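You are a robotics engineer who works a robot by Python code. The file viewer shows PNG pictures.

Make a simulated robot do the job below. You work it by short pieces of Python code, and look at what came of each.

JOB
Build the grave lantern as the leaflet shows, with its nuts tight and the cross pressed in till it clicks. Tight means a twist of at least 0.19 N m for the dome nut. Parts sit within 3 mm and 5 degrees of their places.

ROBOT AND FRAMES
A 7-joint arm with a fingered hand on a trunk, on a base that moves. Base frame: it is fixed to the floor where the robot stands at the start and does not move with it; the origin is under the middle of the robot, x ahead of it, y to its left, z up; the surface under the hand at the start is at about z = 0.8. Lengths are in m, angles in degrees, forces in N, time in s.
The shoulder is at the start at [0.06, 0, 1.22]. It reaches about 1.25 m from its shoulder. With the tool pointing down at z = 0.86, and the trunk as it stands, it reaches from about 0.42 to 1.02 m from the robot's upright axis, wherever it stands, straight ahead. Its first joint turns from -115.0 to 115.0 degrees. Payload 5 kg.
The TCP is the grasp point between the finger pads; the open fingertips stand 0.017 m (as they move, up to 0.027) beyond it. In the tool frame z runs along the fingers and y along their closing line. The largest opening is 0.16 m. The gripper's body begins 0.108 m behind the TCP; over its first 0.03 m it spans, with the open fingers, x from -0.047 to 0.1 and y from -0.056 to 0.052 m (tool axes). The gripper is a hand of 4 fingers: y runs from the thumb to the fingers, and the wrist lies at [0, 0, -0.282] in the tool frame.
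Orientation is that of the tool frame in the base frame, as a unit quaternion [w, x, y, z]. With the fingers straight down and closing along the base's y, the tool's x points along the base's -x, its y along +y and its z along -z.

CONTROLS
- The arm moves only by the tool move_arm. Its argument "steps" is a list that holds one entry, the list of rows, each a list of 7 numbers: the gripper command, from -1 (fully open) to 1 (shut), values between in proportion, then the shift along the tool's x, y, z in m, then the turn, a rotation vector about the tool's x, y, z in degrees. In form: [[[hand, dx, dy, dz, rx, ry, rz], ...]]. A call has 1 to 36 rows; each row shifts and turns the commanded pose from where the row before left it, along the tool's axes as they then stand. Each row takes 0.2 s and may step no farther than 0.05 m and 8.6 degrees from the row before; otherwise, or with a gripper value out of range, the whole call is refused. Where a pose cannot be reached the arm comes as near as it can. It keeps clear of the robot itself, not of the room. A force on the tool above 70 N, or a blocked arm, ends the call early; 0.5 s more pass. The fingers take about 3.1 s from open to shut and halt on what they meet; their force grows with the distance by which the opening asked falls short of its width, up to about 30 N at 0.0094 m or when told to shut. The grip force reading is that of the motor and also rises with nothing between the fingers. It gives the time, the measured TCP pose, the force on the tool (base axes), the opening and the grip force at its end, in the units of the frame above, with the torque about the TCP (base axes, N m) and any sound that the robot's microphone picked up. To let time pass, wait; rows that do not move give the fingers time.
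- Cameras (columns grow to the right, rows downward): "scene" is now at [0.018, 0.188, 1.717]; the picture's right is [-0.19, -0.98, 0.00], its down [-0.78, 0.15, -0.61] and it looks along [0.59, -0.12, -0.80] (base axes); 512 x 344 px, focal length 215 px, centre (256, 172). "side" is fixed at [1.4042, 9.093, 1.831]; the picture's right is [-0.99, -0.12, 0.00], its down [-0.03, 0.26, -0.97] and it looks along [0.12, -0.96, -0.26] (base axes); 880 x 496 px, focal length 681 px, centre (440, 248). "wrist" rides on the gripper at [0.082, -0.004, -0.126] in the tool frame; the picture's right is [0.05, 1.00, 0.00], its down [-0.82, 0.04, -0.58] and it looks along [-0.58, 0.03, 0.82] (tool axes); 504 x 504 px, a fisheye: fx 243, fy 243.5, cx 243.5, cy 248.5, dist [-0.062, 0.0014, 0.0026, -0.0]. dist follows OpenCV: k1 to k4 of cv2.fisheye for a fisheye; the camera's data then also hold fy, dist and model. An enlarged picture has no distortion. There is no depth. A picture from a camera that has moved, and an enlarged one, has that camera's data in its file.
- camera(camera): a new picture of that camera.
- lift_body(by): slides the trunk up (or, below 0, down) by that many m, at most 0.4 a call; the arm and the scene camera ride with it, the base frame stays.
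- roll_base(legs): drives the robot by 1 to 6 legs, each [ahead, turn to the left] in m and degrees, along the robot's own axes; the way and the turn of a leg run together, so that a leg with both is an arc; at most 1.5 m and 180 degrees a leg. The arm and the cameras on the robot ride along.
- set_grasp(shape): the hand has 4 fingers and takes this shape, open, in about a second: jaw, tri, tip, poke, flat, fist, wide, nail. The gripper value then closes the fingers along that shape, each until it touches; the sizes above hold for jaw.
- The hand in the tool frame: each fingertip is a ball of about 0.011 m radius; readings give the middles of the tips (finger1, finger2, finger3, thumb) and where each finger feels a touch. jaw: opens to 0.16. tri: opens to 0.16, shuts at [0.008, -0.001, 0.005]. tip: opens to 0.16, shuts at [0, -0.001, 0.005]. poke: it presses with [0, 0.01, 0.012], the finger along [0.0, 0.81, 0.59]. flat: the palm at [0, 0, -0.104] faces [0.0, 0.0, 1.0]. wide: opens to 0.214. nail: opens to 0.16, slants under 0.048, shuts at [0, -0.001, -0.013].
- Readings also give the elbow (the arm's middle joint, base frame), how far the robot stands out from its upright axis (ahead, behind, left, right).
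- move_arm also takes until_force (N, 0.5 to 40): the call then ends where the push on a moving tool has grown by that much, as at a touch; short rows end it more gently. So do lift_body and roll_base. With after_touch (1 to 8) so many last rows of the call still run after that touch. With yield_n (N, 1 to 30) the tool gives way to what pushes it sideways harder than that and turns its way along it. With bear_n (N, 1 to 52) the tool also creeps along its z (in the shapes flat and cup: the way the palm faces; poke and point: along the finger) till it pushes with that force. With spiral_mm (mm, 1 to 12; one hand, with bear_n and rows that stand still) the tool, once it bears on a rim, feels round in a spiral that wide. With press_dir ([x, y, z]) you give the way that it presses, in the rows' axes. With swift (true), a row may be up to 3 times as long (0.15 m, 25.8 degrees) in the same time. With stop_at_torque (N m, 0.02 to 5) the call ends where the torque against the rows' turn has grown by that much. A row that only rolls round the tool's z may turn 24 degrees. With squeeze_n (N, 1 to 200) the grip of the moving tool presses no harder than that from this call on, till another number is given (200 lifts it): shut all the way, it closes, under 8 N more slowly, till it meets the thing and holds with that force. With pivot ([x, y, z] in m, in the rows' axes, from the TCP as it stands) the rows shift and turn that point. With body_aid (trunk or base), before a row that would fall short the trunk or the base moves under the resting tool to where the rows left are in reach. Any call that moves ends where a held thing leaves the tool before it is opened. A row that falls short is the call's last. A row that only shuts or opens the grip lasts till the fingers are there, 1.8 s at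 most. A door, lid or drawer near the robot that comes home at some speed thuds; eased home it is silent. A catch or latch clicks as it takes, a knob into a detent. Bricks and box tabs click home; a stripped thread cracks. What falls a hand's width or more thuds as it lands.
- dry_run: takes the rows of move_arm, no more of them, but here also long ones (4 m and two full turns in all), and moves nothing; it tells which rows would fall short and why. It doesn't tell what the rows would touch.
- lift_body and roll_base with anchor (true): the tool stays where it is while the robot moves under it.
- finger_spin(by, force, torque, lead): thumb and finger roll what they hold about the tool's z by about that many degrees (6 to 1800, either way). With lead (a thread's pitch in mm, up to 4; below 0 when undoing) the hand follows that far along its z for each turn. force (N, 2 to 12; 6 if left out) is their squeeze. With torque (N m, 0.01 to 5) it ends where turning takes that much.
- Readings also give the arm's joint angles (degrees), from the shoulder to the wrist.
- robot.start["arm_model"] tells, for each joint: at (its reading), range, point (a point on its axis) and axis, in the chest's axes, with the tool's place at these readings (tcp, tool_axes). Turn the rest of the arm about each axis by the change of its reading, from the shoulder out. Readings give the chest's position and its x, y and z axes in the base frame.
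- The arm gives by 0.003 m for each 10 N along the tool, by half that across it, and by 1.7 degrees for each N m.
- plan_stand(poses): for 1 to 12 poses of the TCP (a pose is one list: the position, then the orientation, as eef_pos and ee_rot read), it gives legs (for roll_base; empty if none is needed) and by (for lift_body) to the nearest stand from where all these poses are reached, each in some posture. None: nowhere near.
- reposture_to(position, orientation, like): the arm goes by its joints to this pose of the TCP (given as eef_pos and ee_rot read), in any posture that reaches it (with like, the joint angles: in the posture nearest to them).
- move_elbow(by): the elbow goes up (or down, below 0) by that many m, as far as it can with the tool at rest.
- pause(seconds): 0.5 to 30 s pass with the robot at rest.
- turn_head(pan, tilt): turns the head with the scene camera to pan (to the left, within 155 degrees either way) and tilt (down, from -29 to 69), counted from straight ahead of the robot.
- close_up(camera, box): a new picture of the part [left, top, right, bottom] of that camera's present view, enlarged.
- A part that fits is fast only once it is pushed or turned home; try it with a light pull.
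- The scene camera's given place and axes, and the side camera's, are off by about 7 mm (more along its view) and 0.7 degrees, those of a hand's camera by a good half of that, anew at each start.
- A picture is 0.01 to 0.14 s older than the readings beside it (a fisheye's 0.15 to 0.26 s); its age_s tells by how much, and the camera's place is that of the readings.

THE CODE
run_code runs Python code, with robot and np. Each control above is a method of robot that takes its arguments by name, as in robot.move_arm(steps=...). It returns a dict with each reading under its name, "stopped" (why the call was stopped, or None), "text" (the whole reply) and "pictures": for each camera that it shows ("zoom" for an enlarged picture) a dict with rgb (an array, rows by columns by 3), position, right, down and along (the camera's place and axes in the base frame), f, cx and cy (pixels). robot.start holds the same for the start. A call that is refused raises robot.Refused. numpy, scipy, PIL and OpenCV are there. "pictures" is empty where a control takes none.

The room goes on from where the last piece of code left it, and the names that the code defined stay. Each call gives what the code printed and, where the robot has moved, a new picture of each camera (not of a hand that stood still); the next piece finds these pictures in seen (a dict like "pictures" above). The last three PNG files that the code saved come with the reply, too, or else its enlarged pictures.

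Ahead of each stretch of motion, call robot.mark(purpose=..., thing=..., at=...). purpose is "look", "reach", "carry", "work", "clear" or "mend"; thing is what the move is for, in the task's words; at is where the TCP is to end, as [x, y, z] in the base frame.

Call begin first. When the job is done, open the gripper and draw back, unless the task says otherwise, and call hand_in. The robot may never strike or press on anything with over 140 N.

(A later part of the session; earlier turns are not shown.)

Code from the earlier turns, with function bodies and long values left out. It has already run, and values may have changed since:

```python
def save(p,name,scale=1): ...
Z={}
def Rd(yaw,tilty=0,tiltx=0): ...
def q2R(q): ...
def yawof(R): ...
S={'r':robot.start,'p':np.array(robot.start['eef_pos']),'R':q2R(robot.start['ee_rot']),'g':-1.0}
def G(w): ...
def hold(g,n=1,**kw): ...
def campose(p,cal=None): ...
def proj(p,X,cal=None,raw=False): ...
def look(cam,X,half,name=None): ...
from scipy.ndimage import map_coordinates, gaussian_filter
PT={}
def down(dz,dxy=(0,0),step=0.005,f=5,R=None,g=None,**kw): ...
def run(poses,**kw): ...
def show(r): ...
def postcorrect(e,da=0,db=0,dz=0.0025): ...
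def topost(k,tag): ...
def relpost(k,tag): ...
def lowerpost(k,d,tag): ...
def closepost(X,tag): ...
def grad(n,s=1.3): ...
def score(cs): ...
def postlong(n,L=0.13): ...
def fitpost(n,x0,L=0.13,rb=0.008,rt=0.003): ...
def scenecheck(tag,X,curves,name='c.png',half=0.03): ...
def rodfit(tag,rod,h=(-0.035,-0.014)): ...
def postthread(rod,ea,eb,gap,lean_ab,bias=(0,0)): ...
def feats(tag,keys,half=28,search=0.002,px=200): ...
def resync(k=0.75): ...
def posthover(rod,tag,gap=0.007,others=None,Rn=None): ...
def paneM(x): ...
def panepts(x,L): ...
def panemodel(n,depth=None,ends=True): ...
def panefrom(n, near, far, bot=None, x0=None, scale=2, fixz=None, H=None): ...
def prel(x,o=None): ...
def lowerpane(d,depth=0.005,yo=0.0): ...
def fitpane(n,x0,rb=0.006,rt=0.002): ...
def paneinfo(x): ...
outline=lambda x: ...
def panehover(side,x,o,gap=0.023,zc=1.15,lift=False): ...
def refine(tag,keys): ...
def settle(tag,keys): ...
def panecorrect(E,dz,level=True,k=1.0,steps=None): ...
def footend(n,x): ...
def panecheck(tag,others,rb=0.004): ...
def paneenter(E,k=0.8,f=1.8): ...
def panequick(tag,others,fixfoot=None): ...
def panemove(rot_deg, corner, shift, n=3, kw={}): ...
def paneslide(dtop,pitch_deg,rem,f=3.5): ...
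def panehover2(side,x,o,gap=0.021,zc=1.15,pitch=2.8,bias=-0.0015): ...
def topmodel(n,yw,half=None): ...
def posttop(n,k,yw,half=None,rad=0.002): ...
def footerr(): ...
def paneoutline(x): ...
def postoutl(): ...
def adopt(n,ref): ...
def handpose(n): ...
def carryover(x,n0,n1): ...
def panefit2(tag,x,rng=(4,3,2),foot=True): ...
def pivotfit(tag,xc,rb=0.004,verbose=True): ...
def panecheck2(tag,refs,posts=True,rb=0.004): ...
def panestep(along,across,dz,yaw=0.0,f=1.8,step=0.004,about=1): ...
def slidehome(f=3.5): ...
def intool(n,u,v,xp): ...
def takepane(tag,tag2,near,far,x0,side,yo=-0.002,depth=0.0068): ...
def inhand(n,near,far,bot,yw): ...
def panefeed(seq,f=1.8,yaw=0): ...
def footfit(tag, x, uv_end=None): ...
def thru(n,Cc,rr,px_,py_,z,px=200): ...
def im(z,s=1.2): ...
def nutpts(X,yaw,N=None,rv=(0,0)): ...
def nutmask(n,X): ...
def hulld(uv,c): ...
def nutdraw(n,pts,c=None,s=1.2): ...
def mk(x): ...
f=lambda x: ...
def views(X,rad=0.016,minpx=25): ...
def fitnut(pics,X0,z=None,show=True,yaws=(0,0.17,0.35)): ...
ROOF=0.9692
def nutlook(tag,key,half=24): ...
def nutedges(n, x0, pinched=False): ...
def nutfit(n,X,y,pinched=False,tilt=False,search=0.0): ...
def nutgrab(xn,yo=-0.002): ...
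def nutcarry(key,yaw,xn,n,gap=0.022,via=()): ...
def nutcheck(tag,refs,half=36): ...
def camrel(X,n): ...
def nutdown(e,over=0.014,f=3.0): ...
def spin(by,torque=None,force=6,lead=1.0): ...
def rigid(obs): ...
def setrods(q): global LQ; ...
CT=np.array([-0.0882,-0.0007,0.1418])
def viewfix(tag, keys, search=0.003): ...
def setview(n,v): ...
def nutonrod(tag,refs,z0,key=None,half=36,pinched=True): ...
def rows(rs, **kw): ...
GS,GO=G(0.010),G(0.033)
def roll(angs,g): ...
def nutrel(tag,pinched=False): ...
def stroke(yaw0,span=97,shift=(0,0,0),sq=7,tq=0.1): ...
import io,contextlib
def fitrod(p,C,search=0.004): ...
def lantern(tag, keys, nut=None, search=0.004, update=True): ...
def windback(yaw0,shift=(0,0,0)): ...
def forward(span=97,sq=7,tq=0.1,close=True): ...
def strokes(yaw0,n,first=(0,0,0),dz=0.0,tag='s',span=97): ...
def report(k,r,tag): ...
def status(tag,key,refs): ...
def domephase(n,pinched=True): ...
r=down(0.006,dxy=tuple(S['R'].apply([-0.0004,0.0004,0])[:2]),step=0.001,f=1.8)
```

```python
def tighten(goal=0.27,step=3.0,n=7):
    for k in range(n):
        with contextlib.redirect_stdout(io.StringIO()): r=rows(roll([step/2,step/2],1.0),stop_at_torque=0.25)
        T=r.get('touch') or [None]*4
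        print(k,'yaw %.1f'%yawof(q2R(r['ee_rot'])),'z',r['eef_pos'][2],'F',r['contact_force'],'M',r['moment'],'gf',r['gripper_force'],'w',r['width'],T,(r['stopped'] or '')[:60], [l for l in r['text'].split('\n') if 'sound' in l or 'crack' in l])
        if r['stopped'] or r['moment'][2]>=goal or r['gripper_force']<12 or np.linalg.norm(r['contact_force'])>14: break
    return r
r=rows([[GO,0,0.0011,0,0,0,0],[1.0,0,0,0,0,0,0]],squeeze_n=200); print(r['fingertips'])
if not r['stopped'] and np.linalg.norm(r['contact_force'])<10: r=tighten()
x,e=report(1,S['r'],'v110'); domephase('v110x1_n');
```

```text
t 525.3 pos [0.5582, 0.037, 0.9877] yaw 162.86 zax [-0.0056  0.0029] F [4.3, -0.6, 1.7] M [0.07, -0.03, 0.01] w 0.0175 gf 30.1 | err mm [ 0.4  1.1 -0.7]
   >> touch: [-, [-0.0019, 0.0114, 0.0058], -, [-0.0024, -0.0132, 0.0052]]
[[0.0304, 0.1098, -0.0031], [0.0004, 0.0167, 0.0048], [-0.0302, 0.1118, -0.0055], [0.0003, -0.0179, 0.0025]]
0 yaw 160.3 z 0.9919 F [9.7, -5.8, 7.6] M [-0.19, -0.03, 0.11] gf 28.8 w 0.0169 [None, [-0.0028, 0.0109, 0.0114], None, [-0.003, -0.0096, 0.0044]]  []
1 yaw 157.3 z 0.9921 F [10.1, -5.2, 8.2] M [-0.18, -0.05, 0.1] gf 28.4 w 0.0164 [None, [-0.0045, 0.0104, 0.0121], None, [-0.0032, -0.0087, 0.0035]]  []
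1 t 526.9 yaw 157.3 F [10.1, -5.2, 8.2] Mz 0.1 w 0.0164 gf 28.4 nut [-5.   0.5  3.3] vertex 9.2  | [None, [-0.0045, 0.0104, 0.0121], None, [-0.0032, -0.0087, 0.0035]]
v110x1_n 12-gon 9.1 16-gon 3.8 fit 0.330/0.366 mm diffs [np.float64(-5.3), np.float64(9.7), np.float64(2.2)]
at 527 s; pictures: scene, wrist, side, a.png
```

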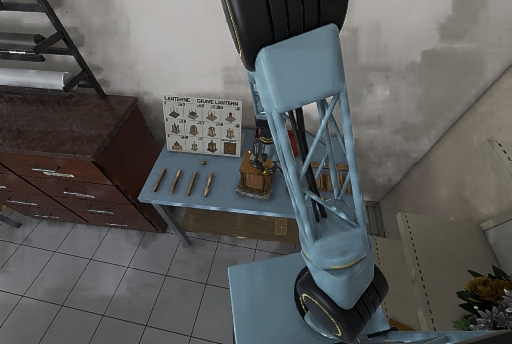

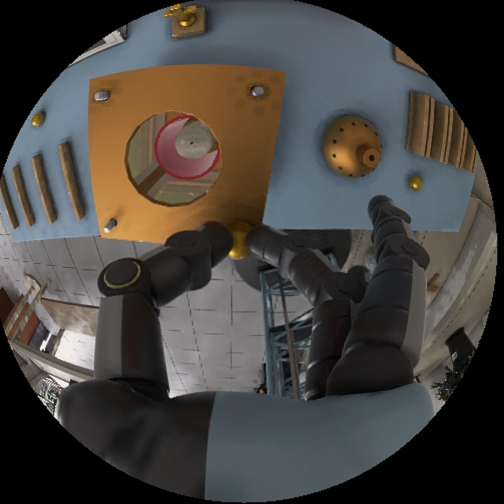

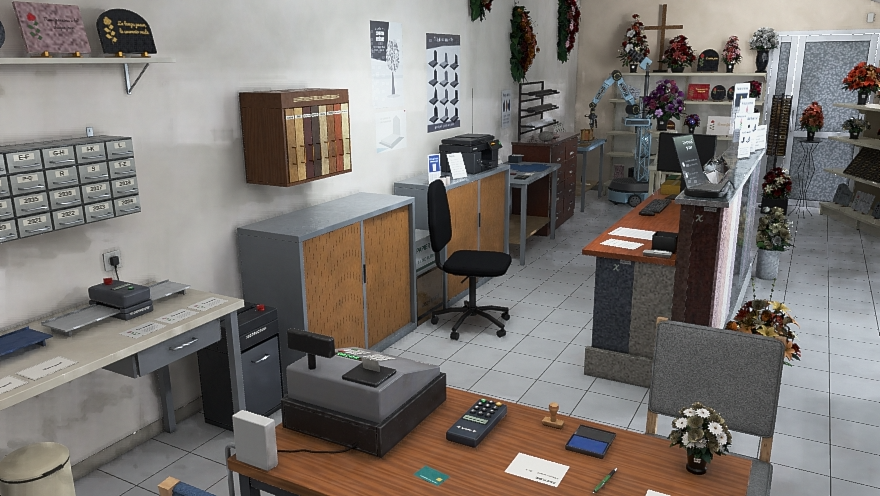

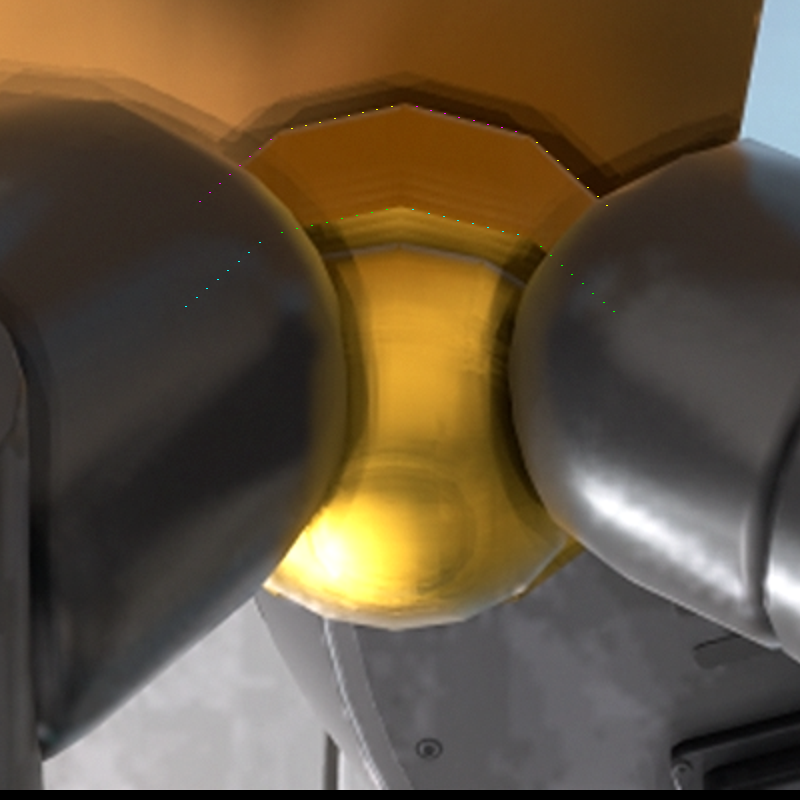

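```python
robot.mark(purpose="mend",thing="dome nut",at=[float(PT['rodNR'][0]),float(PT['rodNR'][1]),1.015])
r=rows([[G(0.036),0,0,0,0,0,0]]); S['p']=np.array(r['eef_pos']); S['R']=q2R(r['ee_rot'])
p0=S['p'].copy(); t=np.r_[PT['rodNR'][:2],1.016]
r=run([(p0+(t-p0)*s,Rd(157.3+(171.6-157.3)*s),G(0.036)) for s in(0.2,0.55,0.85,1)])
r=robot.set_grasp(shape='nail'); S['r']=r; S['g']=-1.0; show(r); print(r['fingertips'])
r=hold(G(0.036),1); print(r['fingertips'])
z=look('wrist',np.array(r['eef_pos'])+[0,0,0.0],80,'v111_p'); save(z,'a.png',2)
z=robot.close_up(camera='side',box=[570,114,606,134])['pictures']['zoom']; save(z,'c.png',1.5)
z=look('scene',np.array(r['eef_pos']),22,'v111_s'); save(z,'b.png',2)
```

```text
t 528.9 pos [0.5634, 0.0339, 0.9931] yaw 157.26 zax [ 0.0008 -0.0165] F [0.1, 0.8, -0.3] M [-0.01, 0.0, -0.01] w 0.0364 gf 0.0 | err mm [ 5.6 -2.   4.7]
   >> mean force: [4.04, -2.02, 2.91]
t 530.1 pos [0.5512, 0.0413, 1.0099] yaw 170.94 zax [0.0013 0.0159] F [0.1, 0.5, -0.8] M [-0.01, 0.0, -0.02] w 0.0353 gf 0.0 | err mm [-4.9  2.8 -6.1]
t 531.0 pos [0.5513, 0.0415, 1.0098] yaw 170.94 zax [-0.0047  0.0164] F [-0.5, -1.3, 0.3] M [0.01, 0.01, 0.02] w 0.1601 gf 0.1 | err mm [-4.8  3.  -6.2]
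[[0.0297, 0.1254, -0.0155], [-0.0005, 0.089, 0.0078], [-0.0292, 0.1239, -0.0149], [-0.0002, -0.0907, 0.0046]]
t 534.3 pos [0.5513, 0.0415, 1.0098] yaw 170.94 zax [-0.0047  0.0164] F [-0.8, -0.2, -0.4] M [0.01, -0.02, -0.02] w 0.0361 gf 0.1 | err mm [-4.8  3.  -6.2]
   >> mean force: [0.01, 0.05, 0.14]
[[0.0297, 0.1254, -0.0155], [0.0002, 0.028, -0.0101], [-0.0301, 0.1224, -0.0144], [0.0001, -0.0313, -0.0136]]
at 534 s; pictures: scene, wrist, side, a.png, c.png, b.png
```

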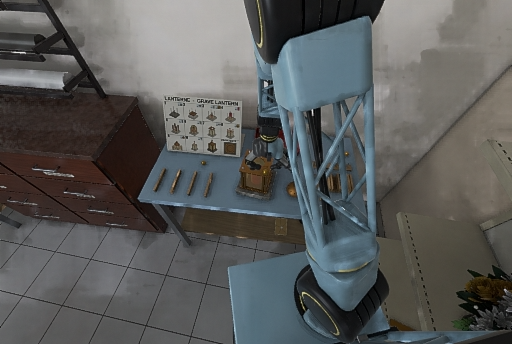

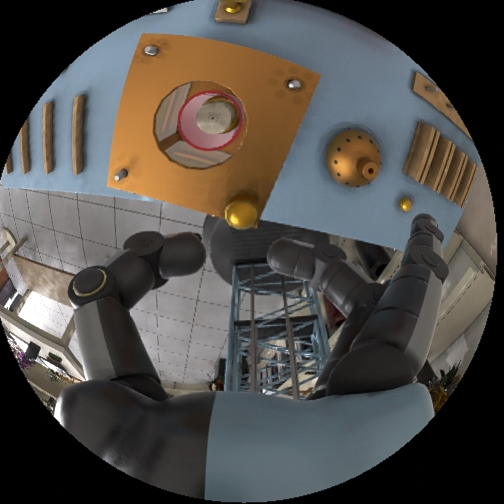

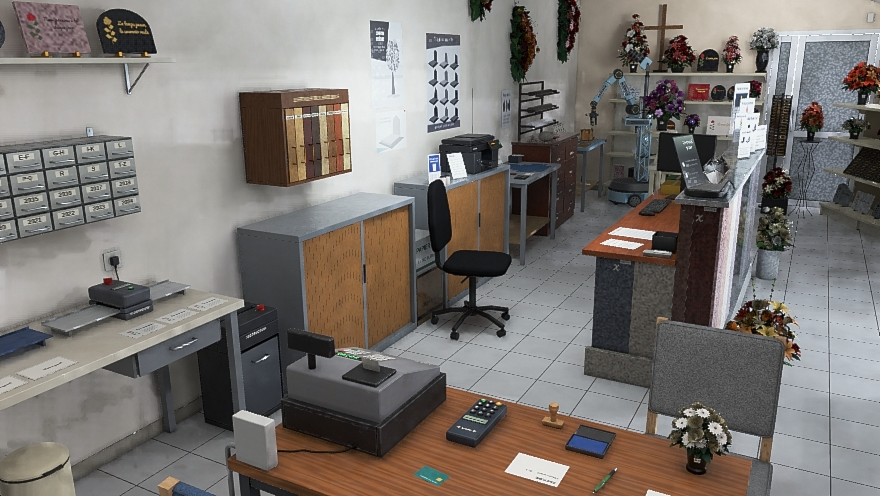

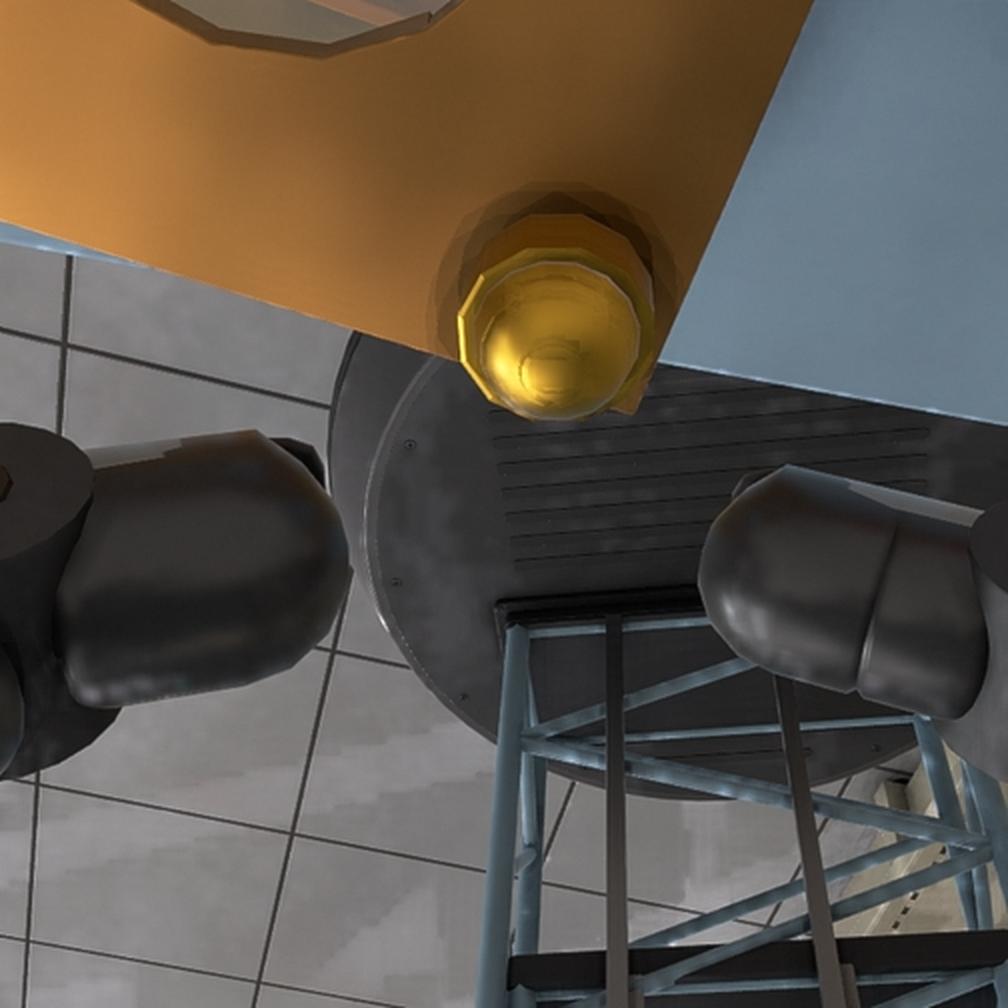

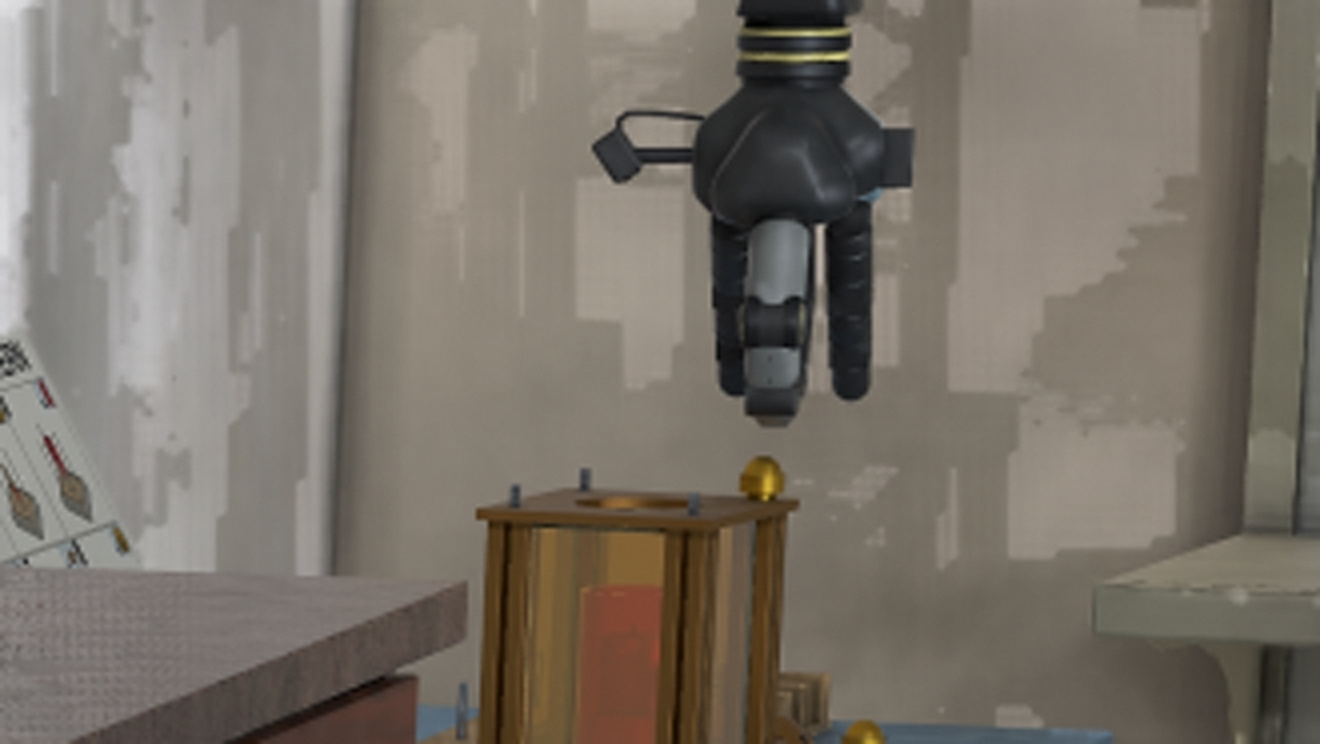

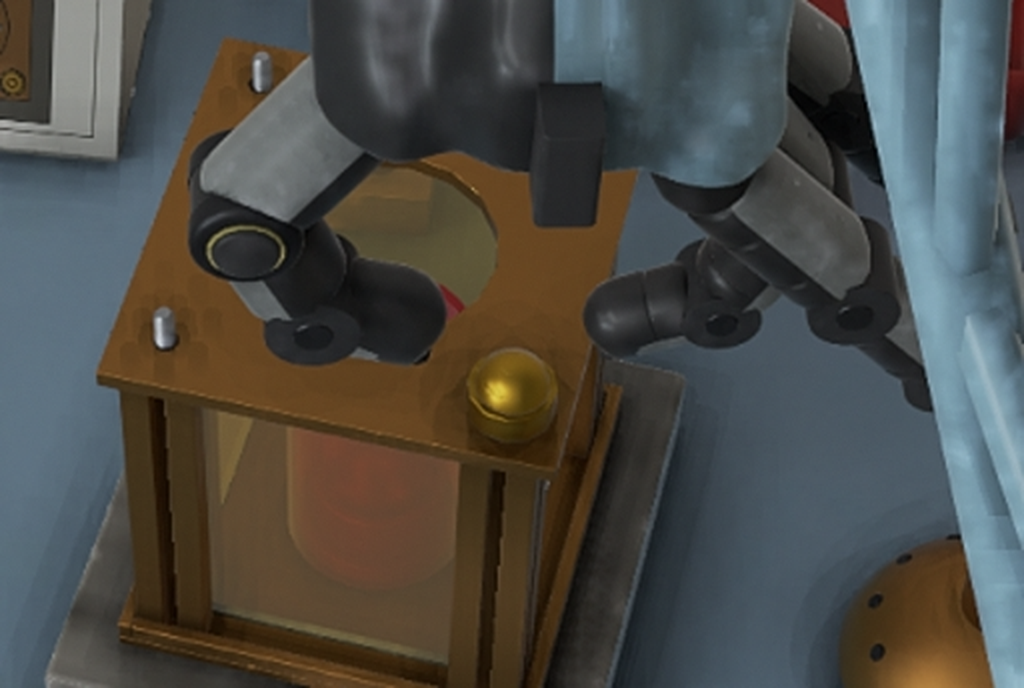

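```python
S['p']=np.array(S['r']['eef_pos']); S['R']=q2R(S['r']['ee_rot'])
look('wrist',np.r_[PT['rodNR'][:2],0.98],30,'v111_n'); x,i=nutfit('v111_n',np.r_[PT['rodNR'][:2],0.973],np.radians(7.4),search=0.003)
q=lantern('v111',['FR','FL','NL'],('NR',x[:3]))
n='v111_n'; R=q2R(Z[n]['rd']['ee_rot']); tcp=campose(Z[n])[0]+R.apply([-0.0882,-0.001,0.1262]); print('tcp by camera',tcp,S['p'])
d=x[:3]-tcp; d[2]=0; h=tcp[2]-(ROOF+q[3]); print('shift',d*1000,'height over roof',h*1000)
Rn=Rd(np.degrees(x[3])%30+15+150); p0=S['p'].copy(); R0_=S['R']
ds=list(np.arange(0.005,h-0.005,0.005))+list(h+np.array([-0.004,-0.0025,-0.001,0.0005,0.002,0.0035,0.005]))
robot.mark(purpose="reach",thing="dome nut",at=[float(x[0]),float(x[1]),0.970])
r=run([(p0+d*min(1,(k+1)/2)+[0,0,-v],Rn,S['g']) for k,v in enumerate(ds)],until_force=1.8); print(r['fingertips'])
CT=np.array([-0.0882,-0.001,0.1235])
x,e,rr=status('v112','NR',['FR','FL','NL']); save(look('wrist',x[:3]+[0,0,0.008],70,'v112_p'),'c.png',2)
```

```text
edgefit median px 0.18
nut [0.5583 0.0368 0.9734] in tool mm [ 7.9381  4.1323 36.2375] flat vs pinch 4.1 tilt [0. 0.]
lantern from ['FR', 'FL', 'NL'] centre [0.625  0.0601] yaw -25.77 dz 0.2 mm worst 0.7
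   nut base over roof 4.01 mm
tcp by camera [0.551  0.0401 1.0108] [0.5513 0.0415 1.0098]
shift [ 7.3336 -3.3714  0.    ] height over roof 41.35428647842176
t 537.9 pos [0.5581, 0.0375, 0.9685] yaw 175.30 zax [0.0002 0.004 ] F [0.7, 1.6, 0.9] M [0.05, 0.05, -0.03] w 0.0362 gf 0.0 | err mm [-0.5 -0.6  0. ]
   >> stopped in row 14: the force on the tool changed by as much as was asked; the commanded pose now lies on the row's line, as far along as the tool got
[[0.0297, 0.1254, -0.0155], [-0.0005, 0.0286, -0.0118], [-0.0295, 0.1229, -0.0126], [0.0001, -0.0313, -0.0136]]
0 t 537.9 yaw 175.3 F [0.7, 1.6, 0.9] Mz -0.03 w 0.0362 gf 0.0 nut [ 0.   1.  -2.8] vertex 10.0 stopped in row 14: the force on the tool changed by as much as was ask | [None, None, None, None]
lantern from ['FR', 'NL'] centre [0.6245 0.0596] yaw -25.88 dz -0.1 mm worst 0.5
   nut base over roof 3.92 mm
   roof under camera mm 124.6 tilt [0.0002 0.004 ]
at 538 s; pictures: scene, wrist, side, a.png, b.png, c.png
```

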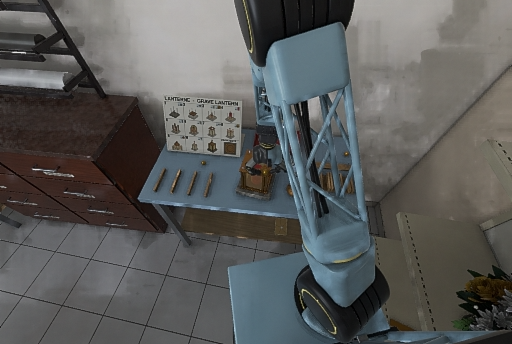

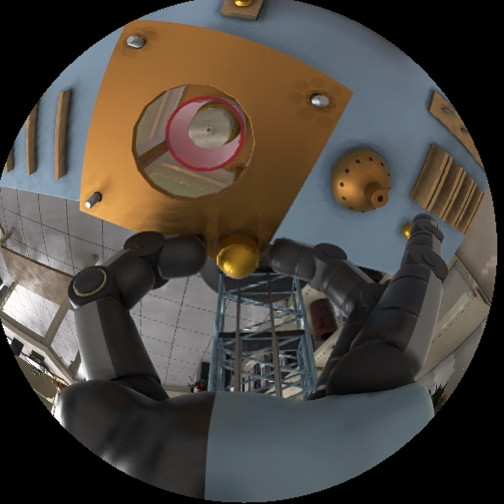

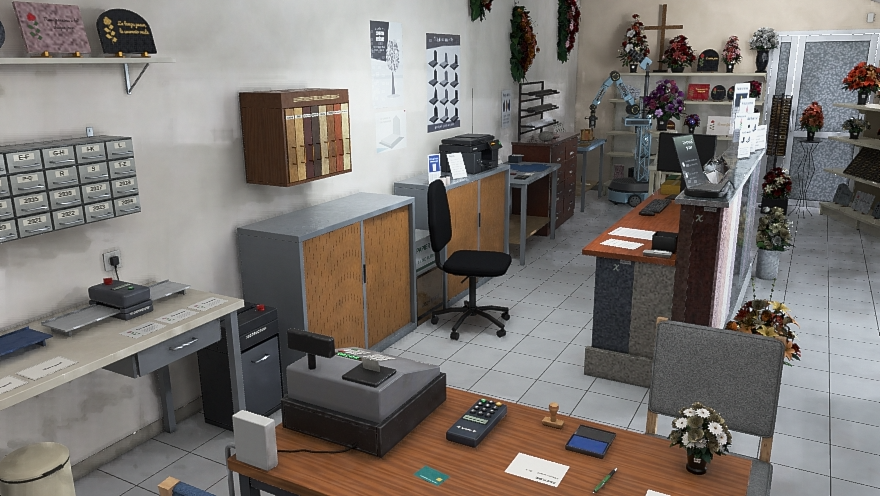

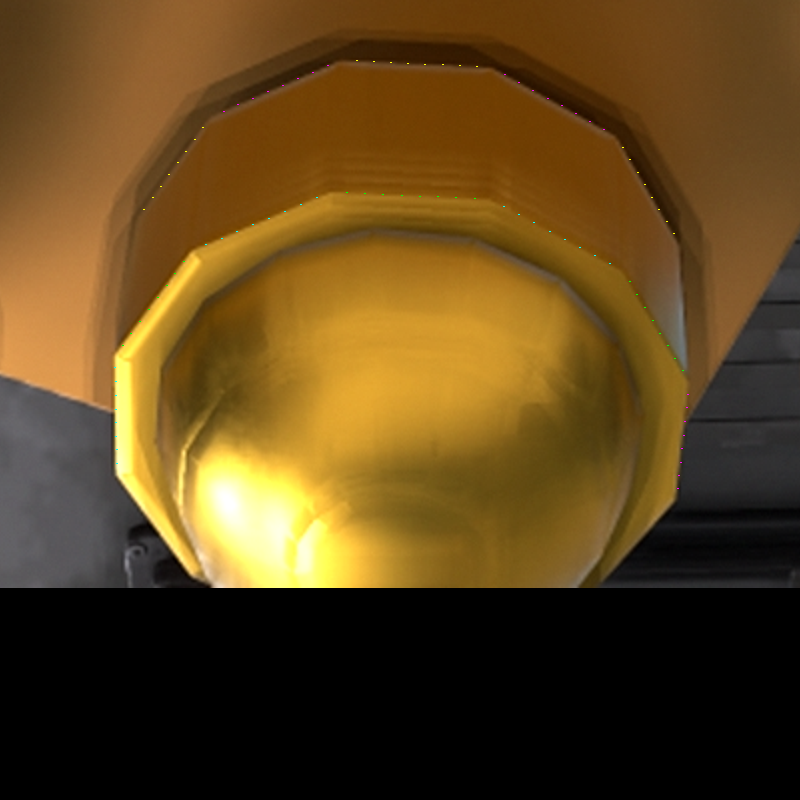

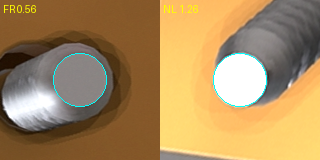

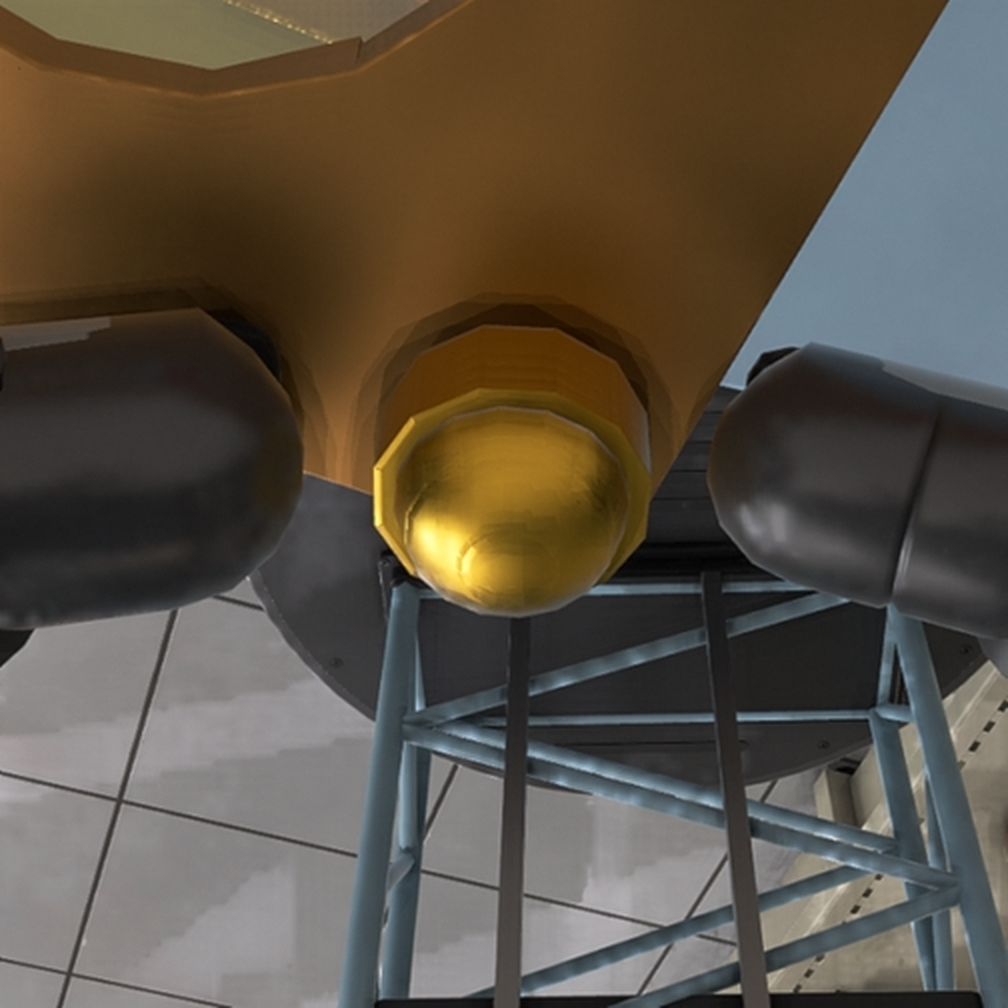

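```python
CT=np.array([-0.0882,-0.001,0.1207]); domephase('v112x0_n',False)
robot.mark(purpose="work",thing="dome nut",at=[float(x[0]),float(x[1]),0.969])
r=rows([[1.0,0,0,0,0,0,0]],squeeze_n=9); print(r['fingertips']); x,e=report(0,r,'v113'); save(look('wrist',x[:3]+[0,0,0.008],50,'v113_p'),'a.png',2)
```

```text
v112x0_n 12-gon 10.0 16-gon 2.5 fit 0.018/0.104 mm diffs [np.float64(-7.5), np.float64(7.5), np.float64(0.0)]
t 538.9 pos [0.5581, 0.0374, 0.9685] yaw 175.19 zax [0.0002 0.004 ] F [-0.4, -0.1, -0.9] M [-0.02, 0.01, 0.02] w 0.0299 gf 0.0 | err mm [-0.5 -0.7  0. ]
   >> mean force: [-0.3, 0.28, 2.07]
[[0.0297, 0.1254, -0.0155], [-0.0006, 0.0263, -0.0119], [-0.0295, 0.1229, -0.0126], [-0.0001, -0.0237, -0.0143]]
0 t 538.9 yaw 175.2 F [-0.4, -0.1, -0.9] Mz 0.02 w 0.0299 gf 0.0 nut [0.7 2.1 0.3] vertex 6.0  | [None, None, None, None]
at 541 s; pictures: scene, wrist, side, a.png
```

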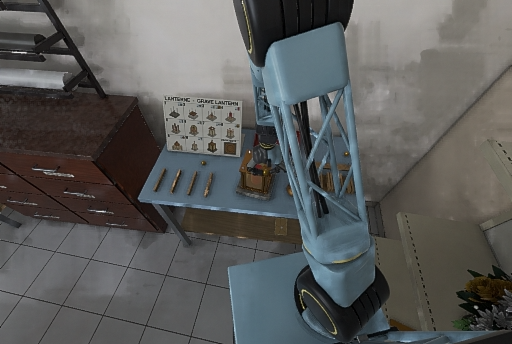

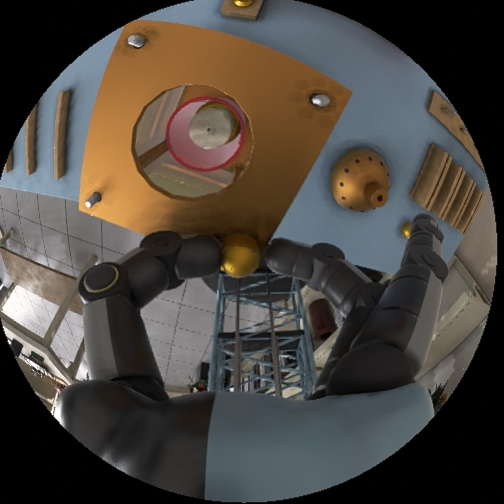

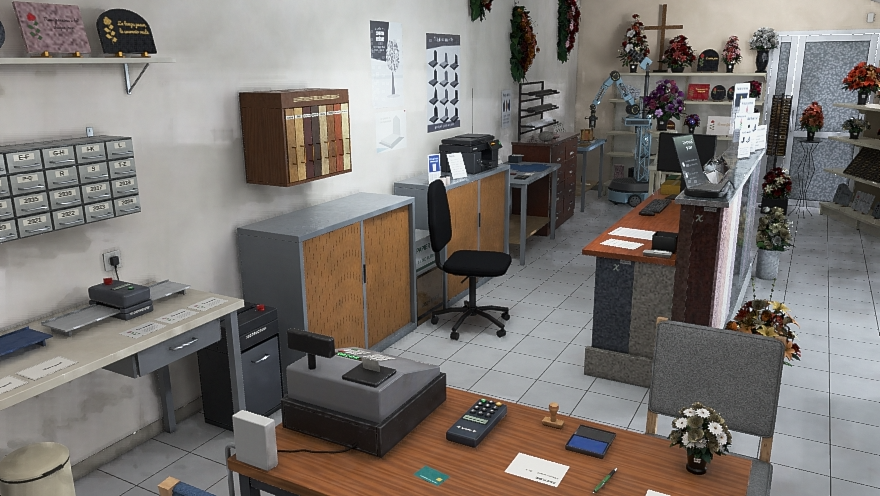

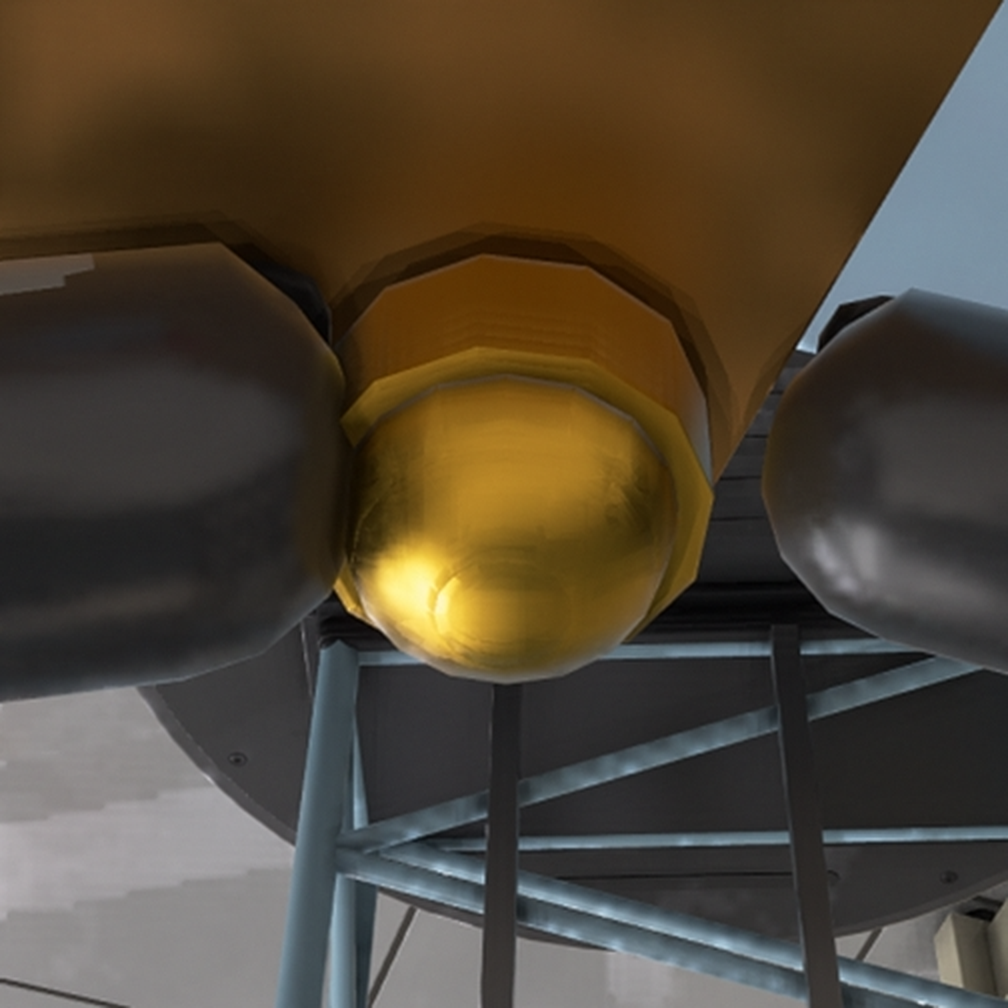

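```python
r=robot.pause(seconds=0.5); S['r']=r; show(r); print(r['fingertips'])
x,e=report(0,r,'v114'); domephase('v114x0_n'); save(look('wrist',x[:3]+[0,0,0.008],50,'v114_p'),'b.png',2)
q=lantern('v114',['FR','NL'],('NR',x[:3]),update=False); save(Z['v114_p'],'b.png',2)
```

```text
t 541.2 pos [0.5574, 0.0391, 0.9682] yaw 175.30 zax [0.0001 0.002 ] F [-1.0, 3.8, 3.8] M [-0.08, -0.04, -0.02] w 0.0267 gf 0.1 | err mm [-1.2  1.  -0.3]
   >> mean force: [-1.25, 4.25, 3.57]
   >> touch: [-, [0.0059, 0.0207, -0.0008], -, -]
[[0.0297, 0.1254, -0.0155], [-0.0006, 0.0263, -0.0119], [-0.0295, 0.1229, -0.0126], [0.0001, -0.0199, -0.0138]]
0 t 541.2 yaw 175.3 F [-1.0, 3.8, 3.8] Mz -0.02 w 0.0267 gf 0.1 nut [0.1 1.6 0.3] vertex 4.1  | [None, [0.0059, 0.0207, -0.0008], None, None]
v114x0_n 12-gon 4.1 16-gon 19.2 fit 0.017/0.096 mm diffs [np.float64(-7.3), np.float64(7.7), np.float64(0.2)]
lantern from ['FR', 'NL'] centre [0.6233 0.0612] yaw -25.75 dz 1.1 mm worst 0.7
   nut base over roof 3.68 mm
at 542 s; pictures: scene, wrist, side, a.png, b.png
```

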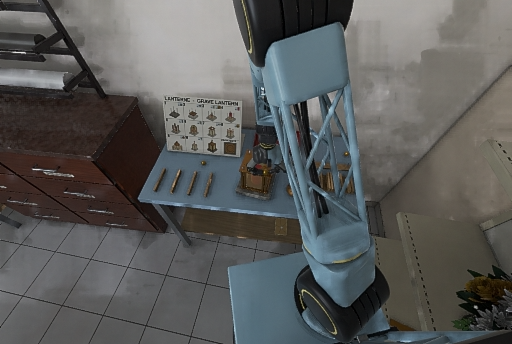

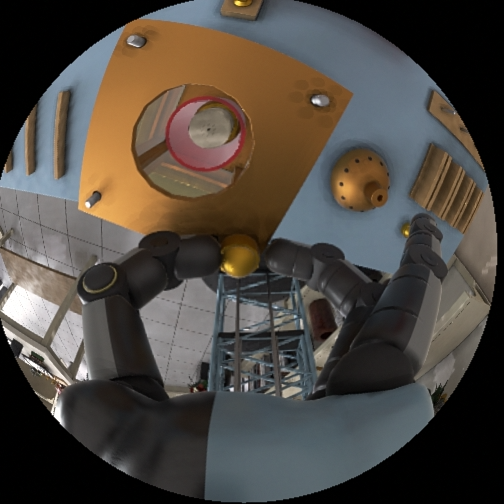

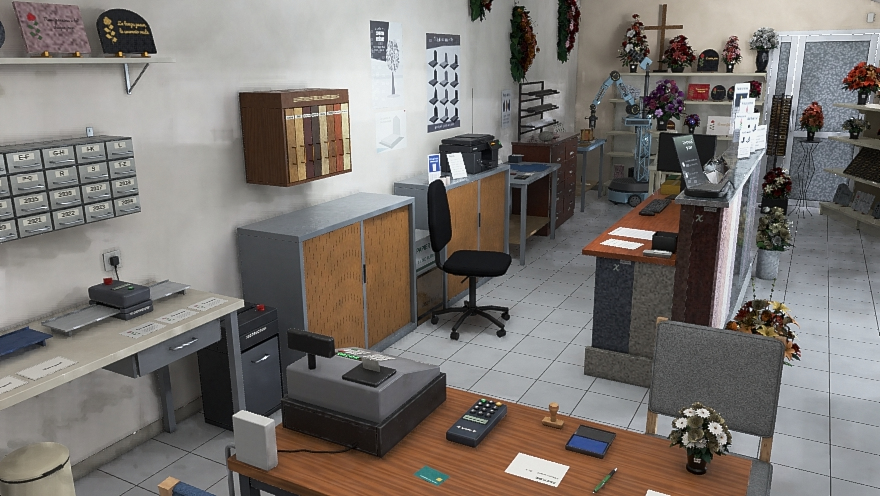

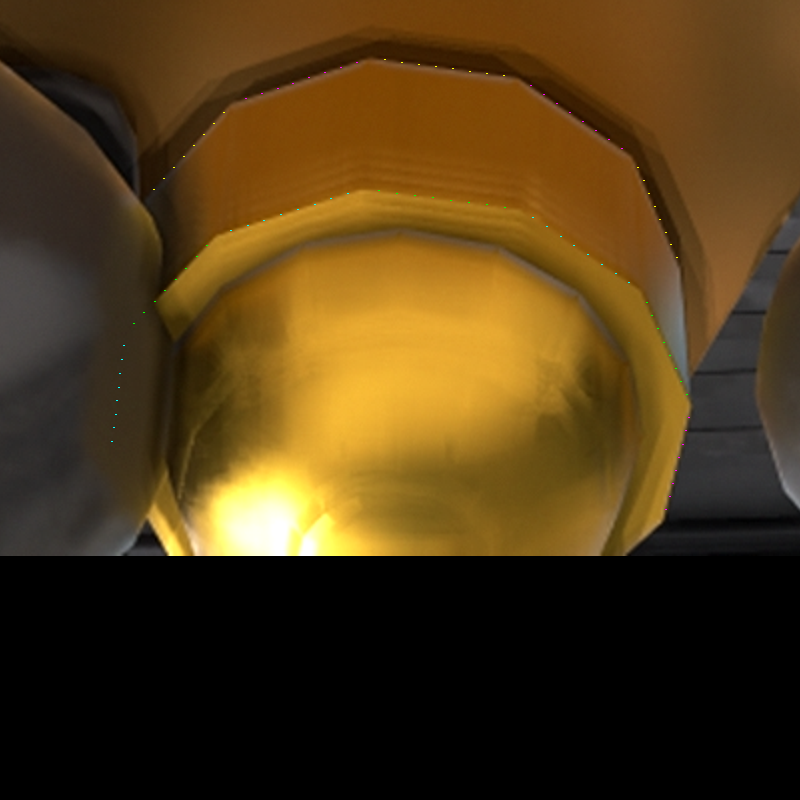

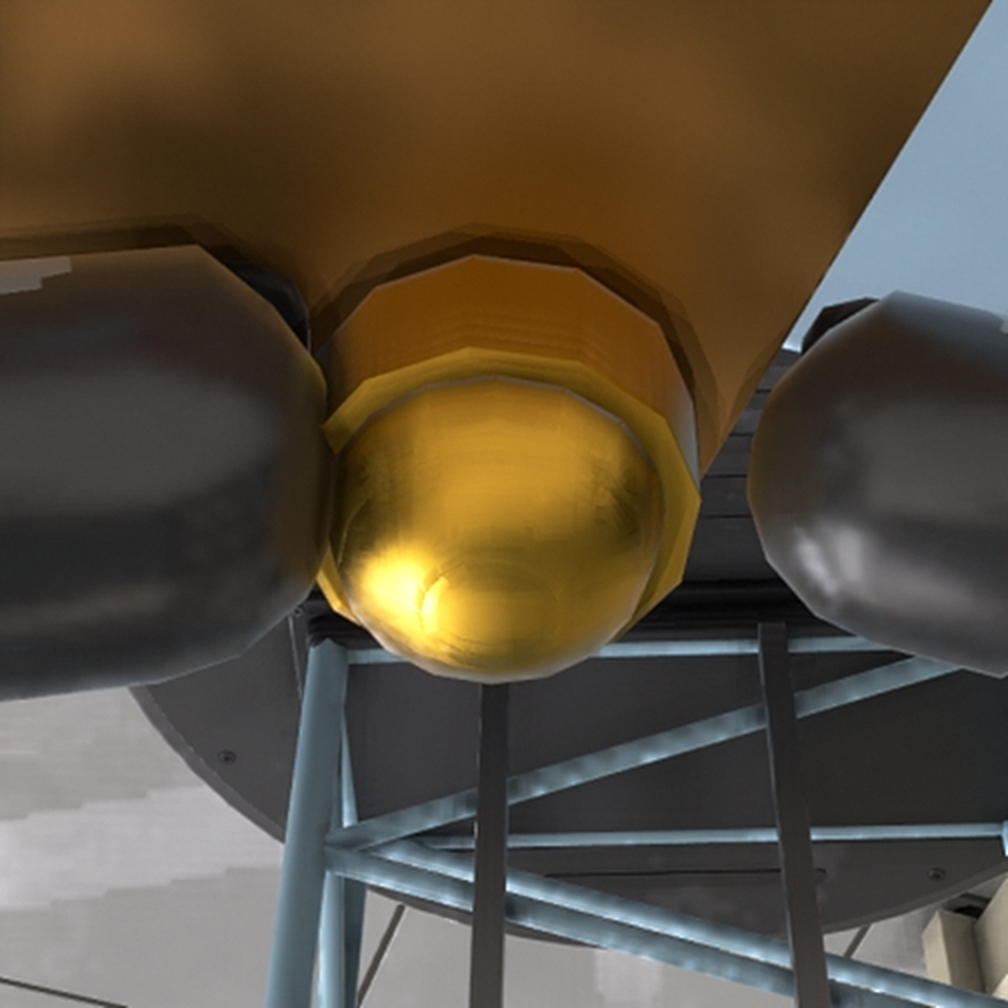

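```python
seen_lines=set()
for n,z in Z.items():
    if 'rd' in z and z['rd']['time_s']>380:
        for l in z['rd']['text'].split('\n'):
            k=l.split(':')[0]
            if k not in seen_lines: seen_lines.add(k)
print(seen_lines)
r=rows([[G(0.034),0,0,0,0,0,0]]); r=rows([[G(0.034),0,0.0005,-0.0012,0,0,0],[G(0.034),0,0.0003,-0.0010,0,0,0]]); x,e,rr=status('v115','NR',['FR','NL'])
if rr>0.1256:
    r=rows([[1.0,0,0,0,0,0,0]]*3,squeeze_n=9); print(r['fingertips']); x,e=report(1,r,'v115')
```

```text
{"joints allow a turn about the tool's z of", 'width', 'mean force', 'strokes', 'moment', 'eef_pos', 'chest axes', 'fingers rolled', 'stopped in row 9', 'gripper_force', 'stands out', 'chest position', 'stopped in row 5', 'trunk travel left (down, up)', 'elbow', 'joint angles', 'shape', 'head pan, tilt', 'ee_rot', 'touch', 'fingertips', 'robot x, y, heading', 'stopped', 'stopped in row 14', 'time_s', 'contact_force'}
t 543.5 pos [0.5577, 0.0375, 0.9678] yaw 175.30 zax [0.0002 0.004 ] F [-0.1, 0.1, 1.1] M [-0.04, -0.01, 0.02] w 0.0339 gf 0.0 | err mm [-0.9 -0.6 -0.7]
   >> mean force: [-0.43, 0.85, 0.85]
   >> touch: [-, -, -, [0.0038, -0.0226, -0.002]]
t 544.5 pos [0.5582, 0.0368, 0.9693] yaw 175.30 zax [0.0002 0.004 ] F [-0.3, 0.7, 0.5] M [-0.02, 0.0, -0.02] w 0.0344 gf 0.0 | err mm [-0.4 -0.5 -1.4]
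0 t 544.5 yaw 175.3 F [-0.3, 0.7, 0.5] Mz -0.02 w 0.0344 gf 0.0 nut [0.  0.3 1.2] vertex 10.3  | [None, None, None, None]
lantern from ['FR', 'NL'] centre [0.6241 0.0596] yaw -25.87 dz 0.7 mm worst 0.5
   nut base over roof 3.88 mm
   roof under camera mm 125.7 tilt [0.0002 0.004 ]
t 546.4 pos [0.5583, 0.0367, 0.969] yaw 175.30 zax [0.0001 0.002 ] F [0.1, 0.2, -0.3] M [0.04, -0.02, 0.01] w 0.0149 gf 8.9 | err mm [-0.3 -0.6 -1.7]
   >> mean force: [0.05, -0.44, 0.27]
   >> touch: [-, [-0.0012, 0.0107, -0.012], -, [0.0015, -0.0129, -0.0143]]
[[0.0296, 0.1064, -0.0008], [0.0005, 0.0158, -0.0117], [-0.029, 0.1093, -0.003], [-0.0002, -0.0219, -0.0139]]
1 t 546.4 yaw 175.3 F [0.1, 0.2, -0.3] Mz 0.01 w 0.0149 gf 8.9 nut [ 0.1 -0.2  0.6] vertex 8.6  | [None, [-0.0012, 0.0107, -0.012], None, [0.0015, -0.0129, -0.0143]]
at 546 s; pictures: scene, wrist, side, b.png, a.png
```

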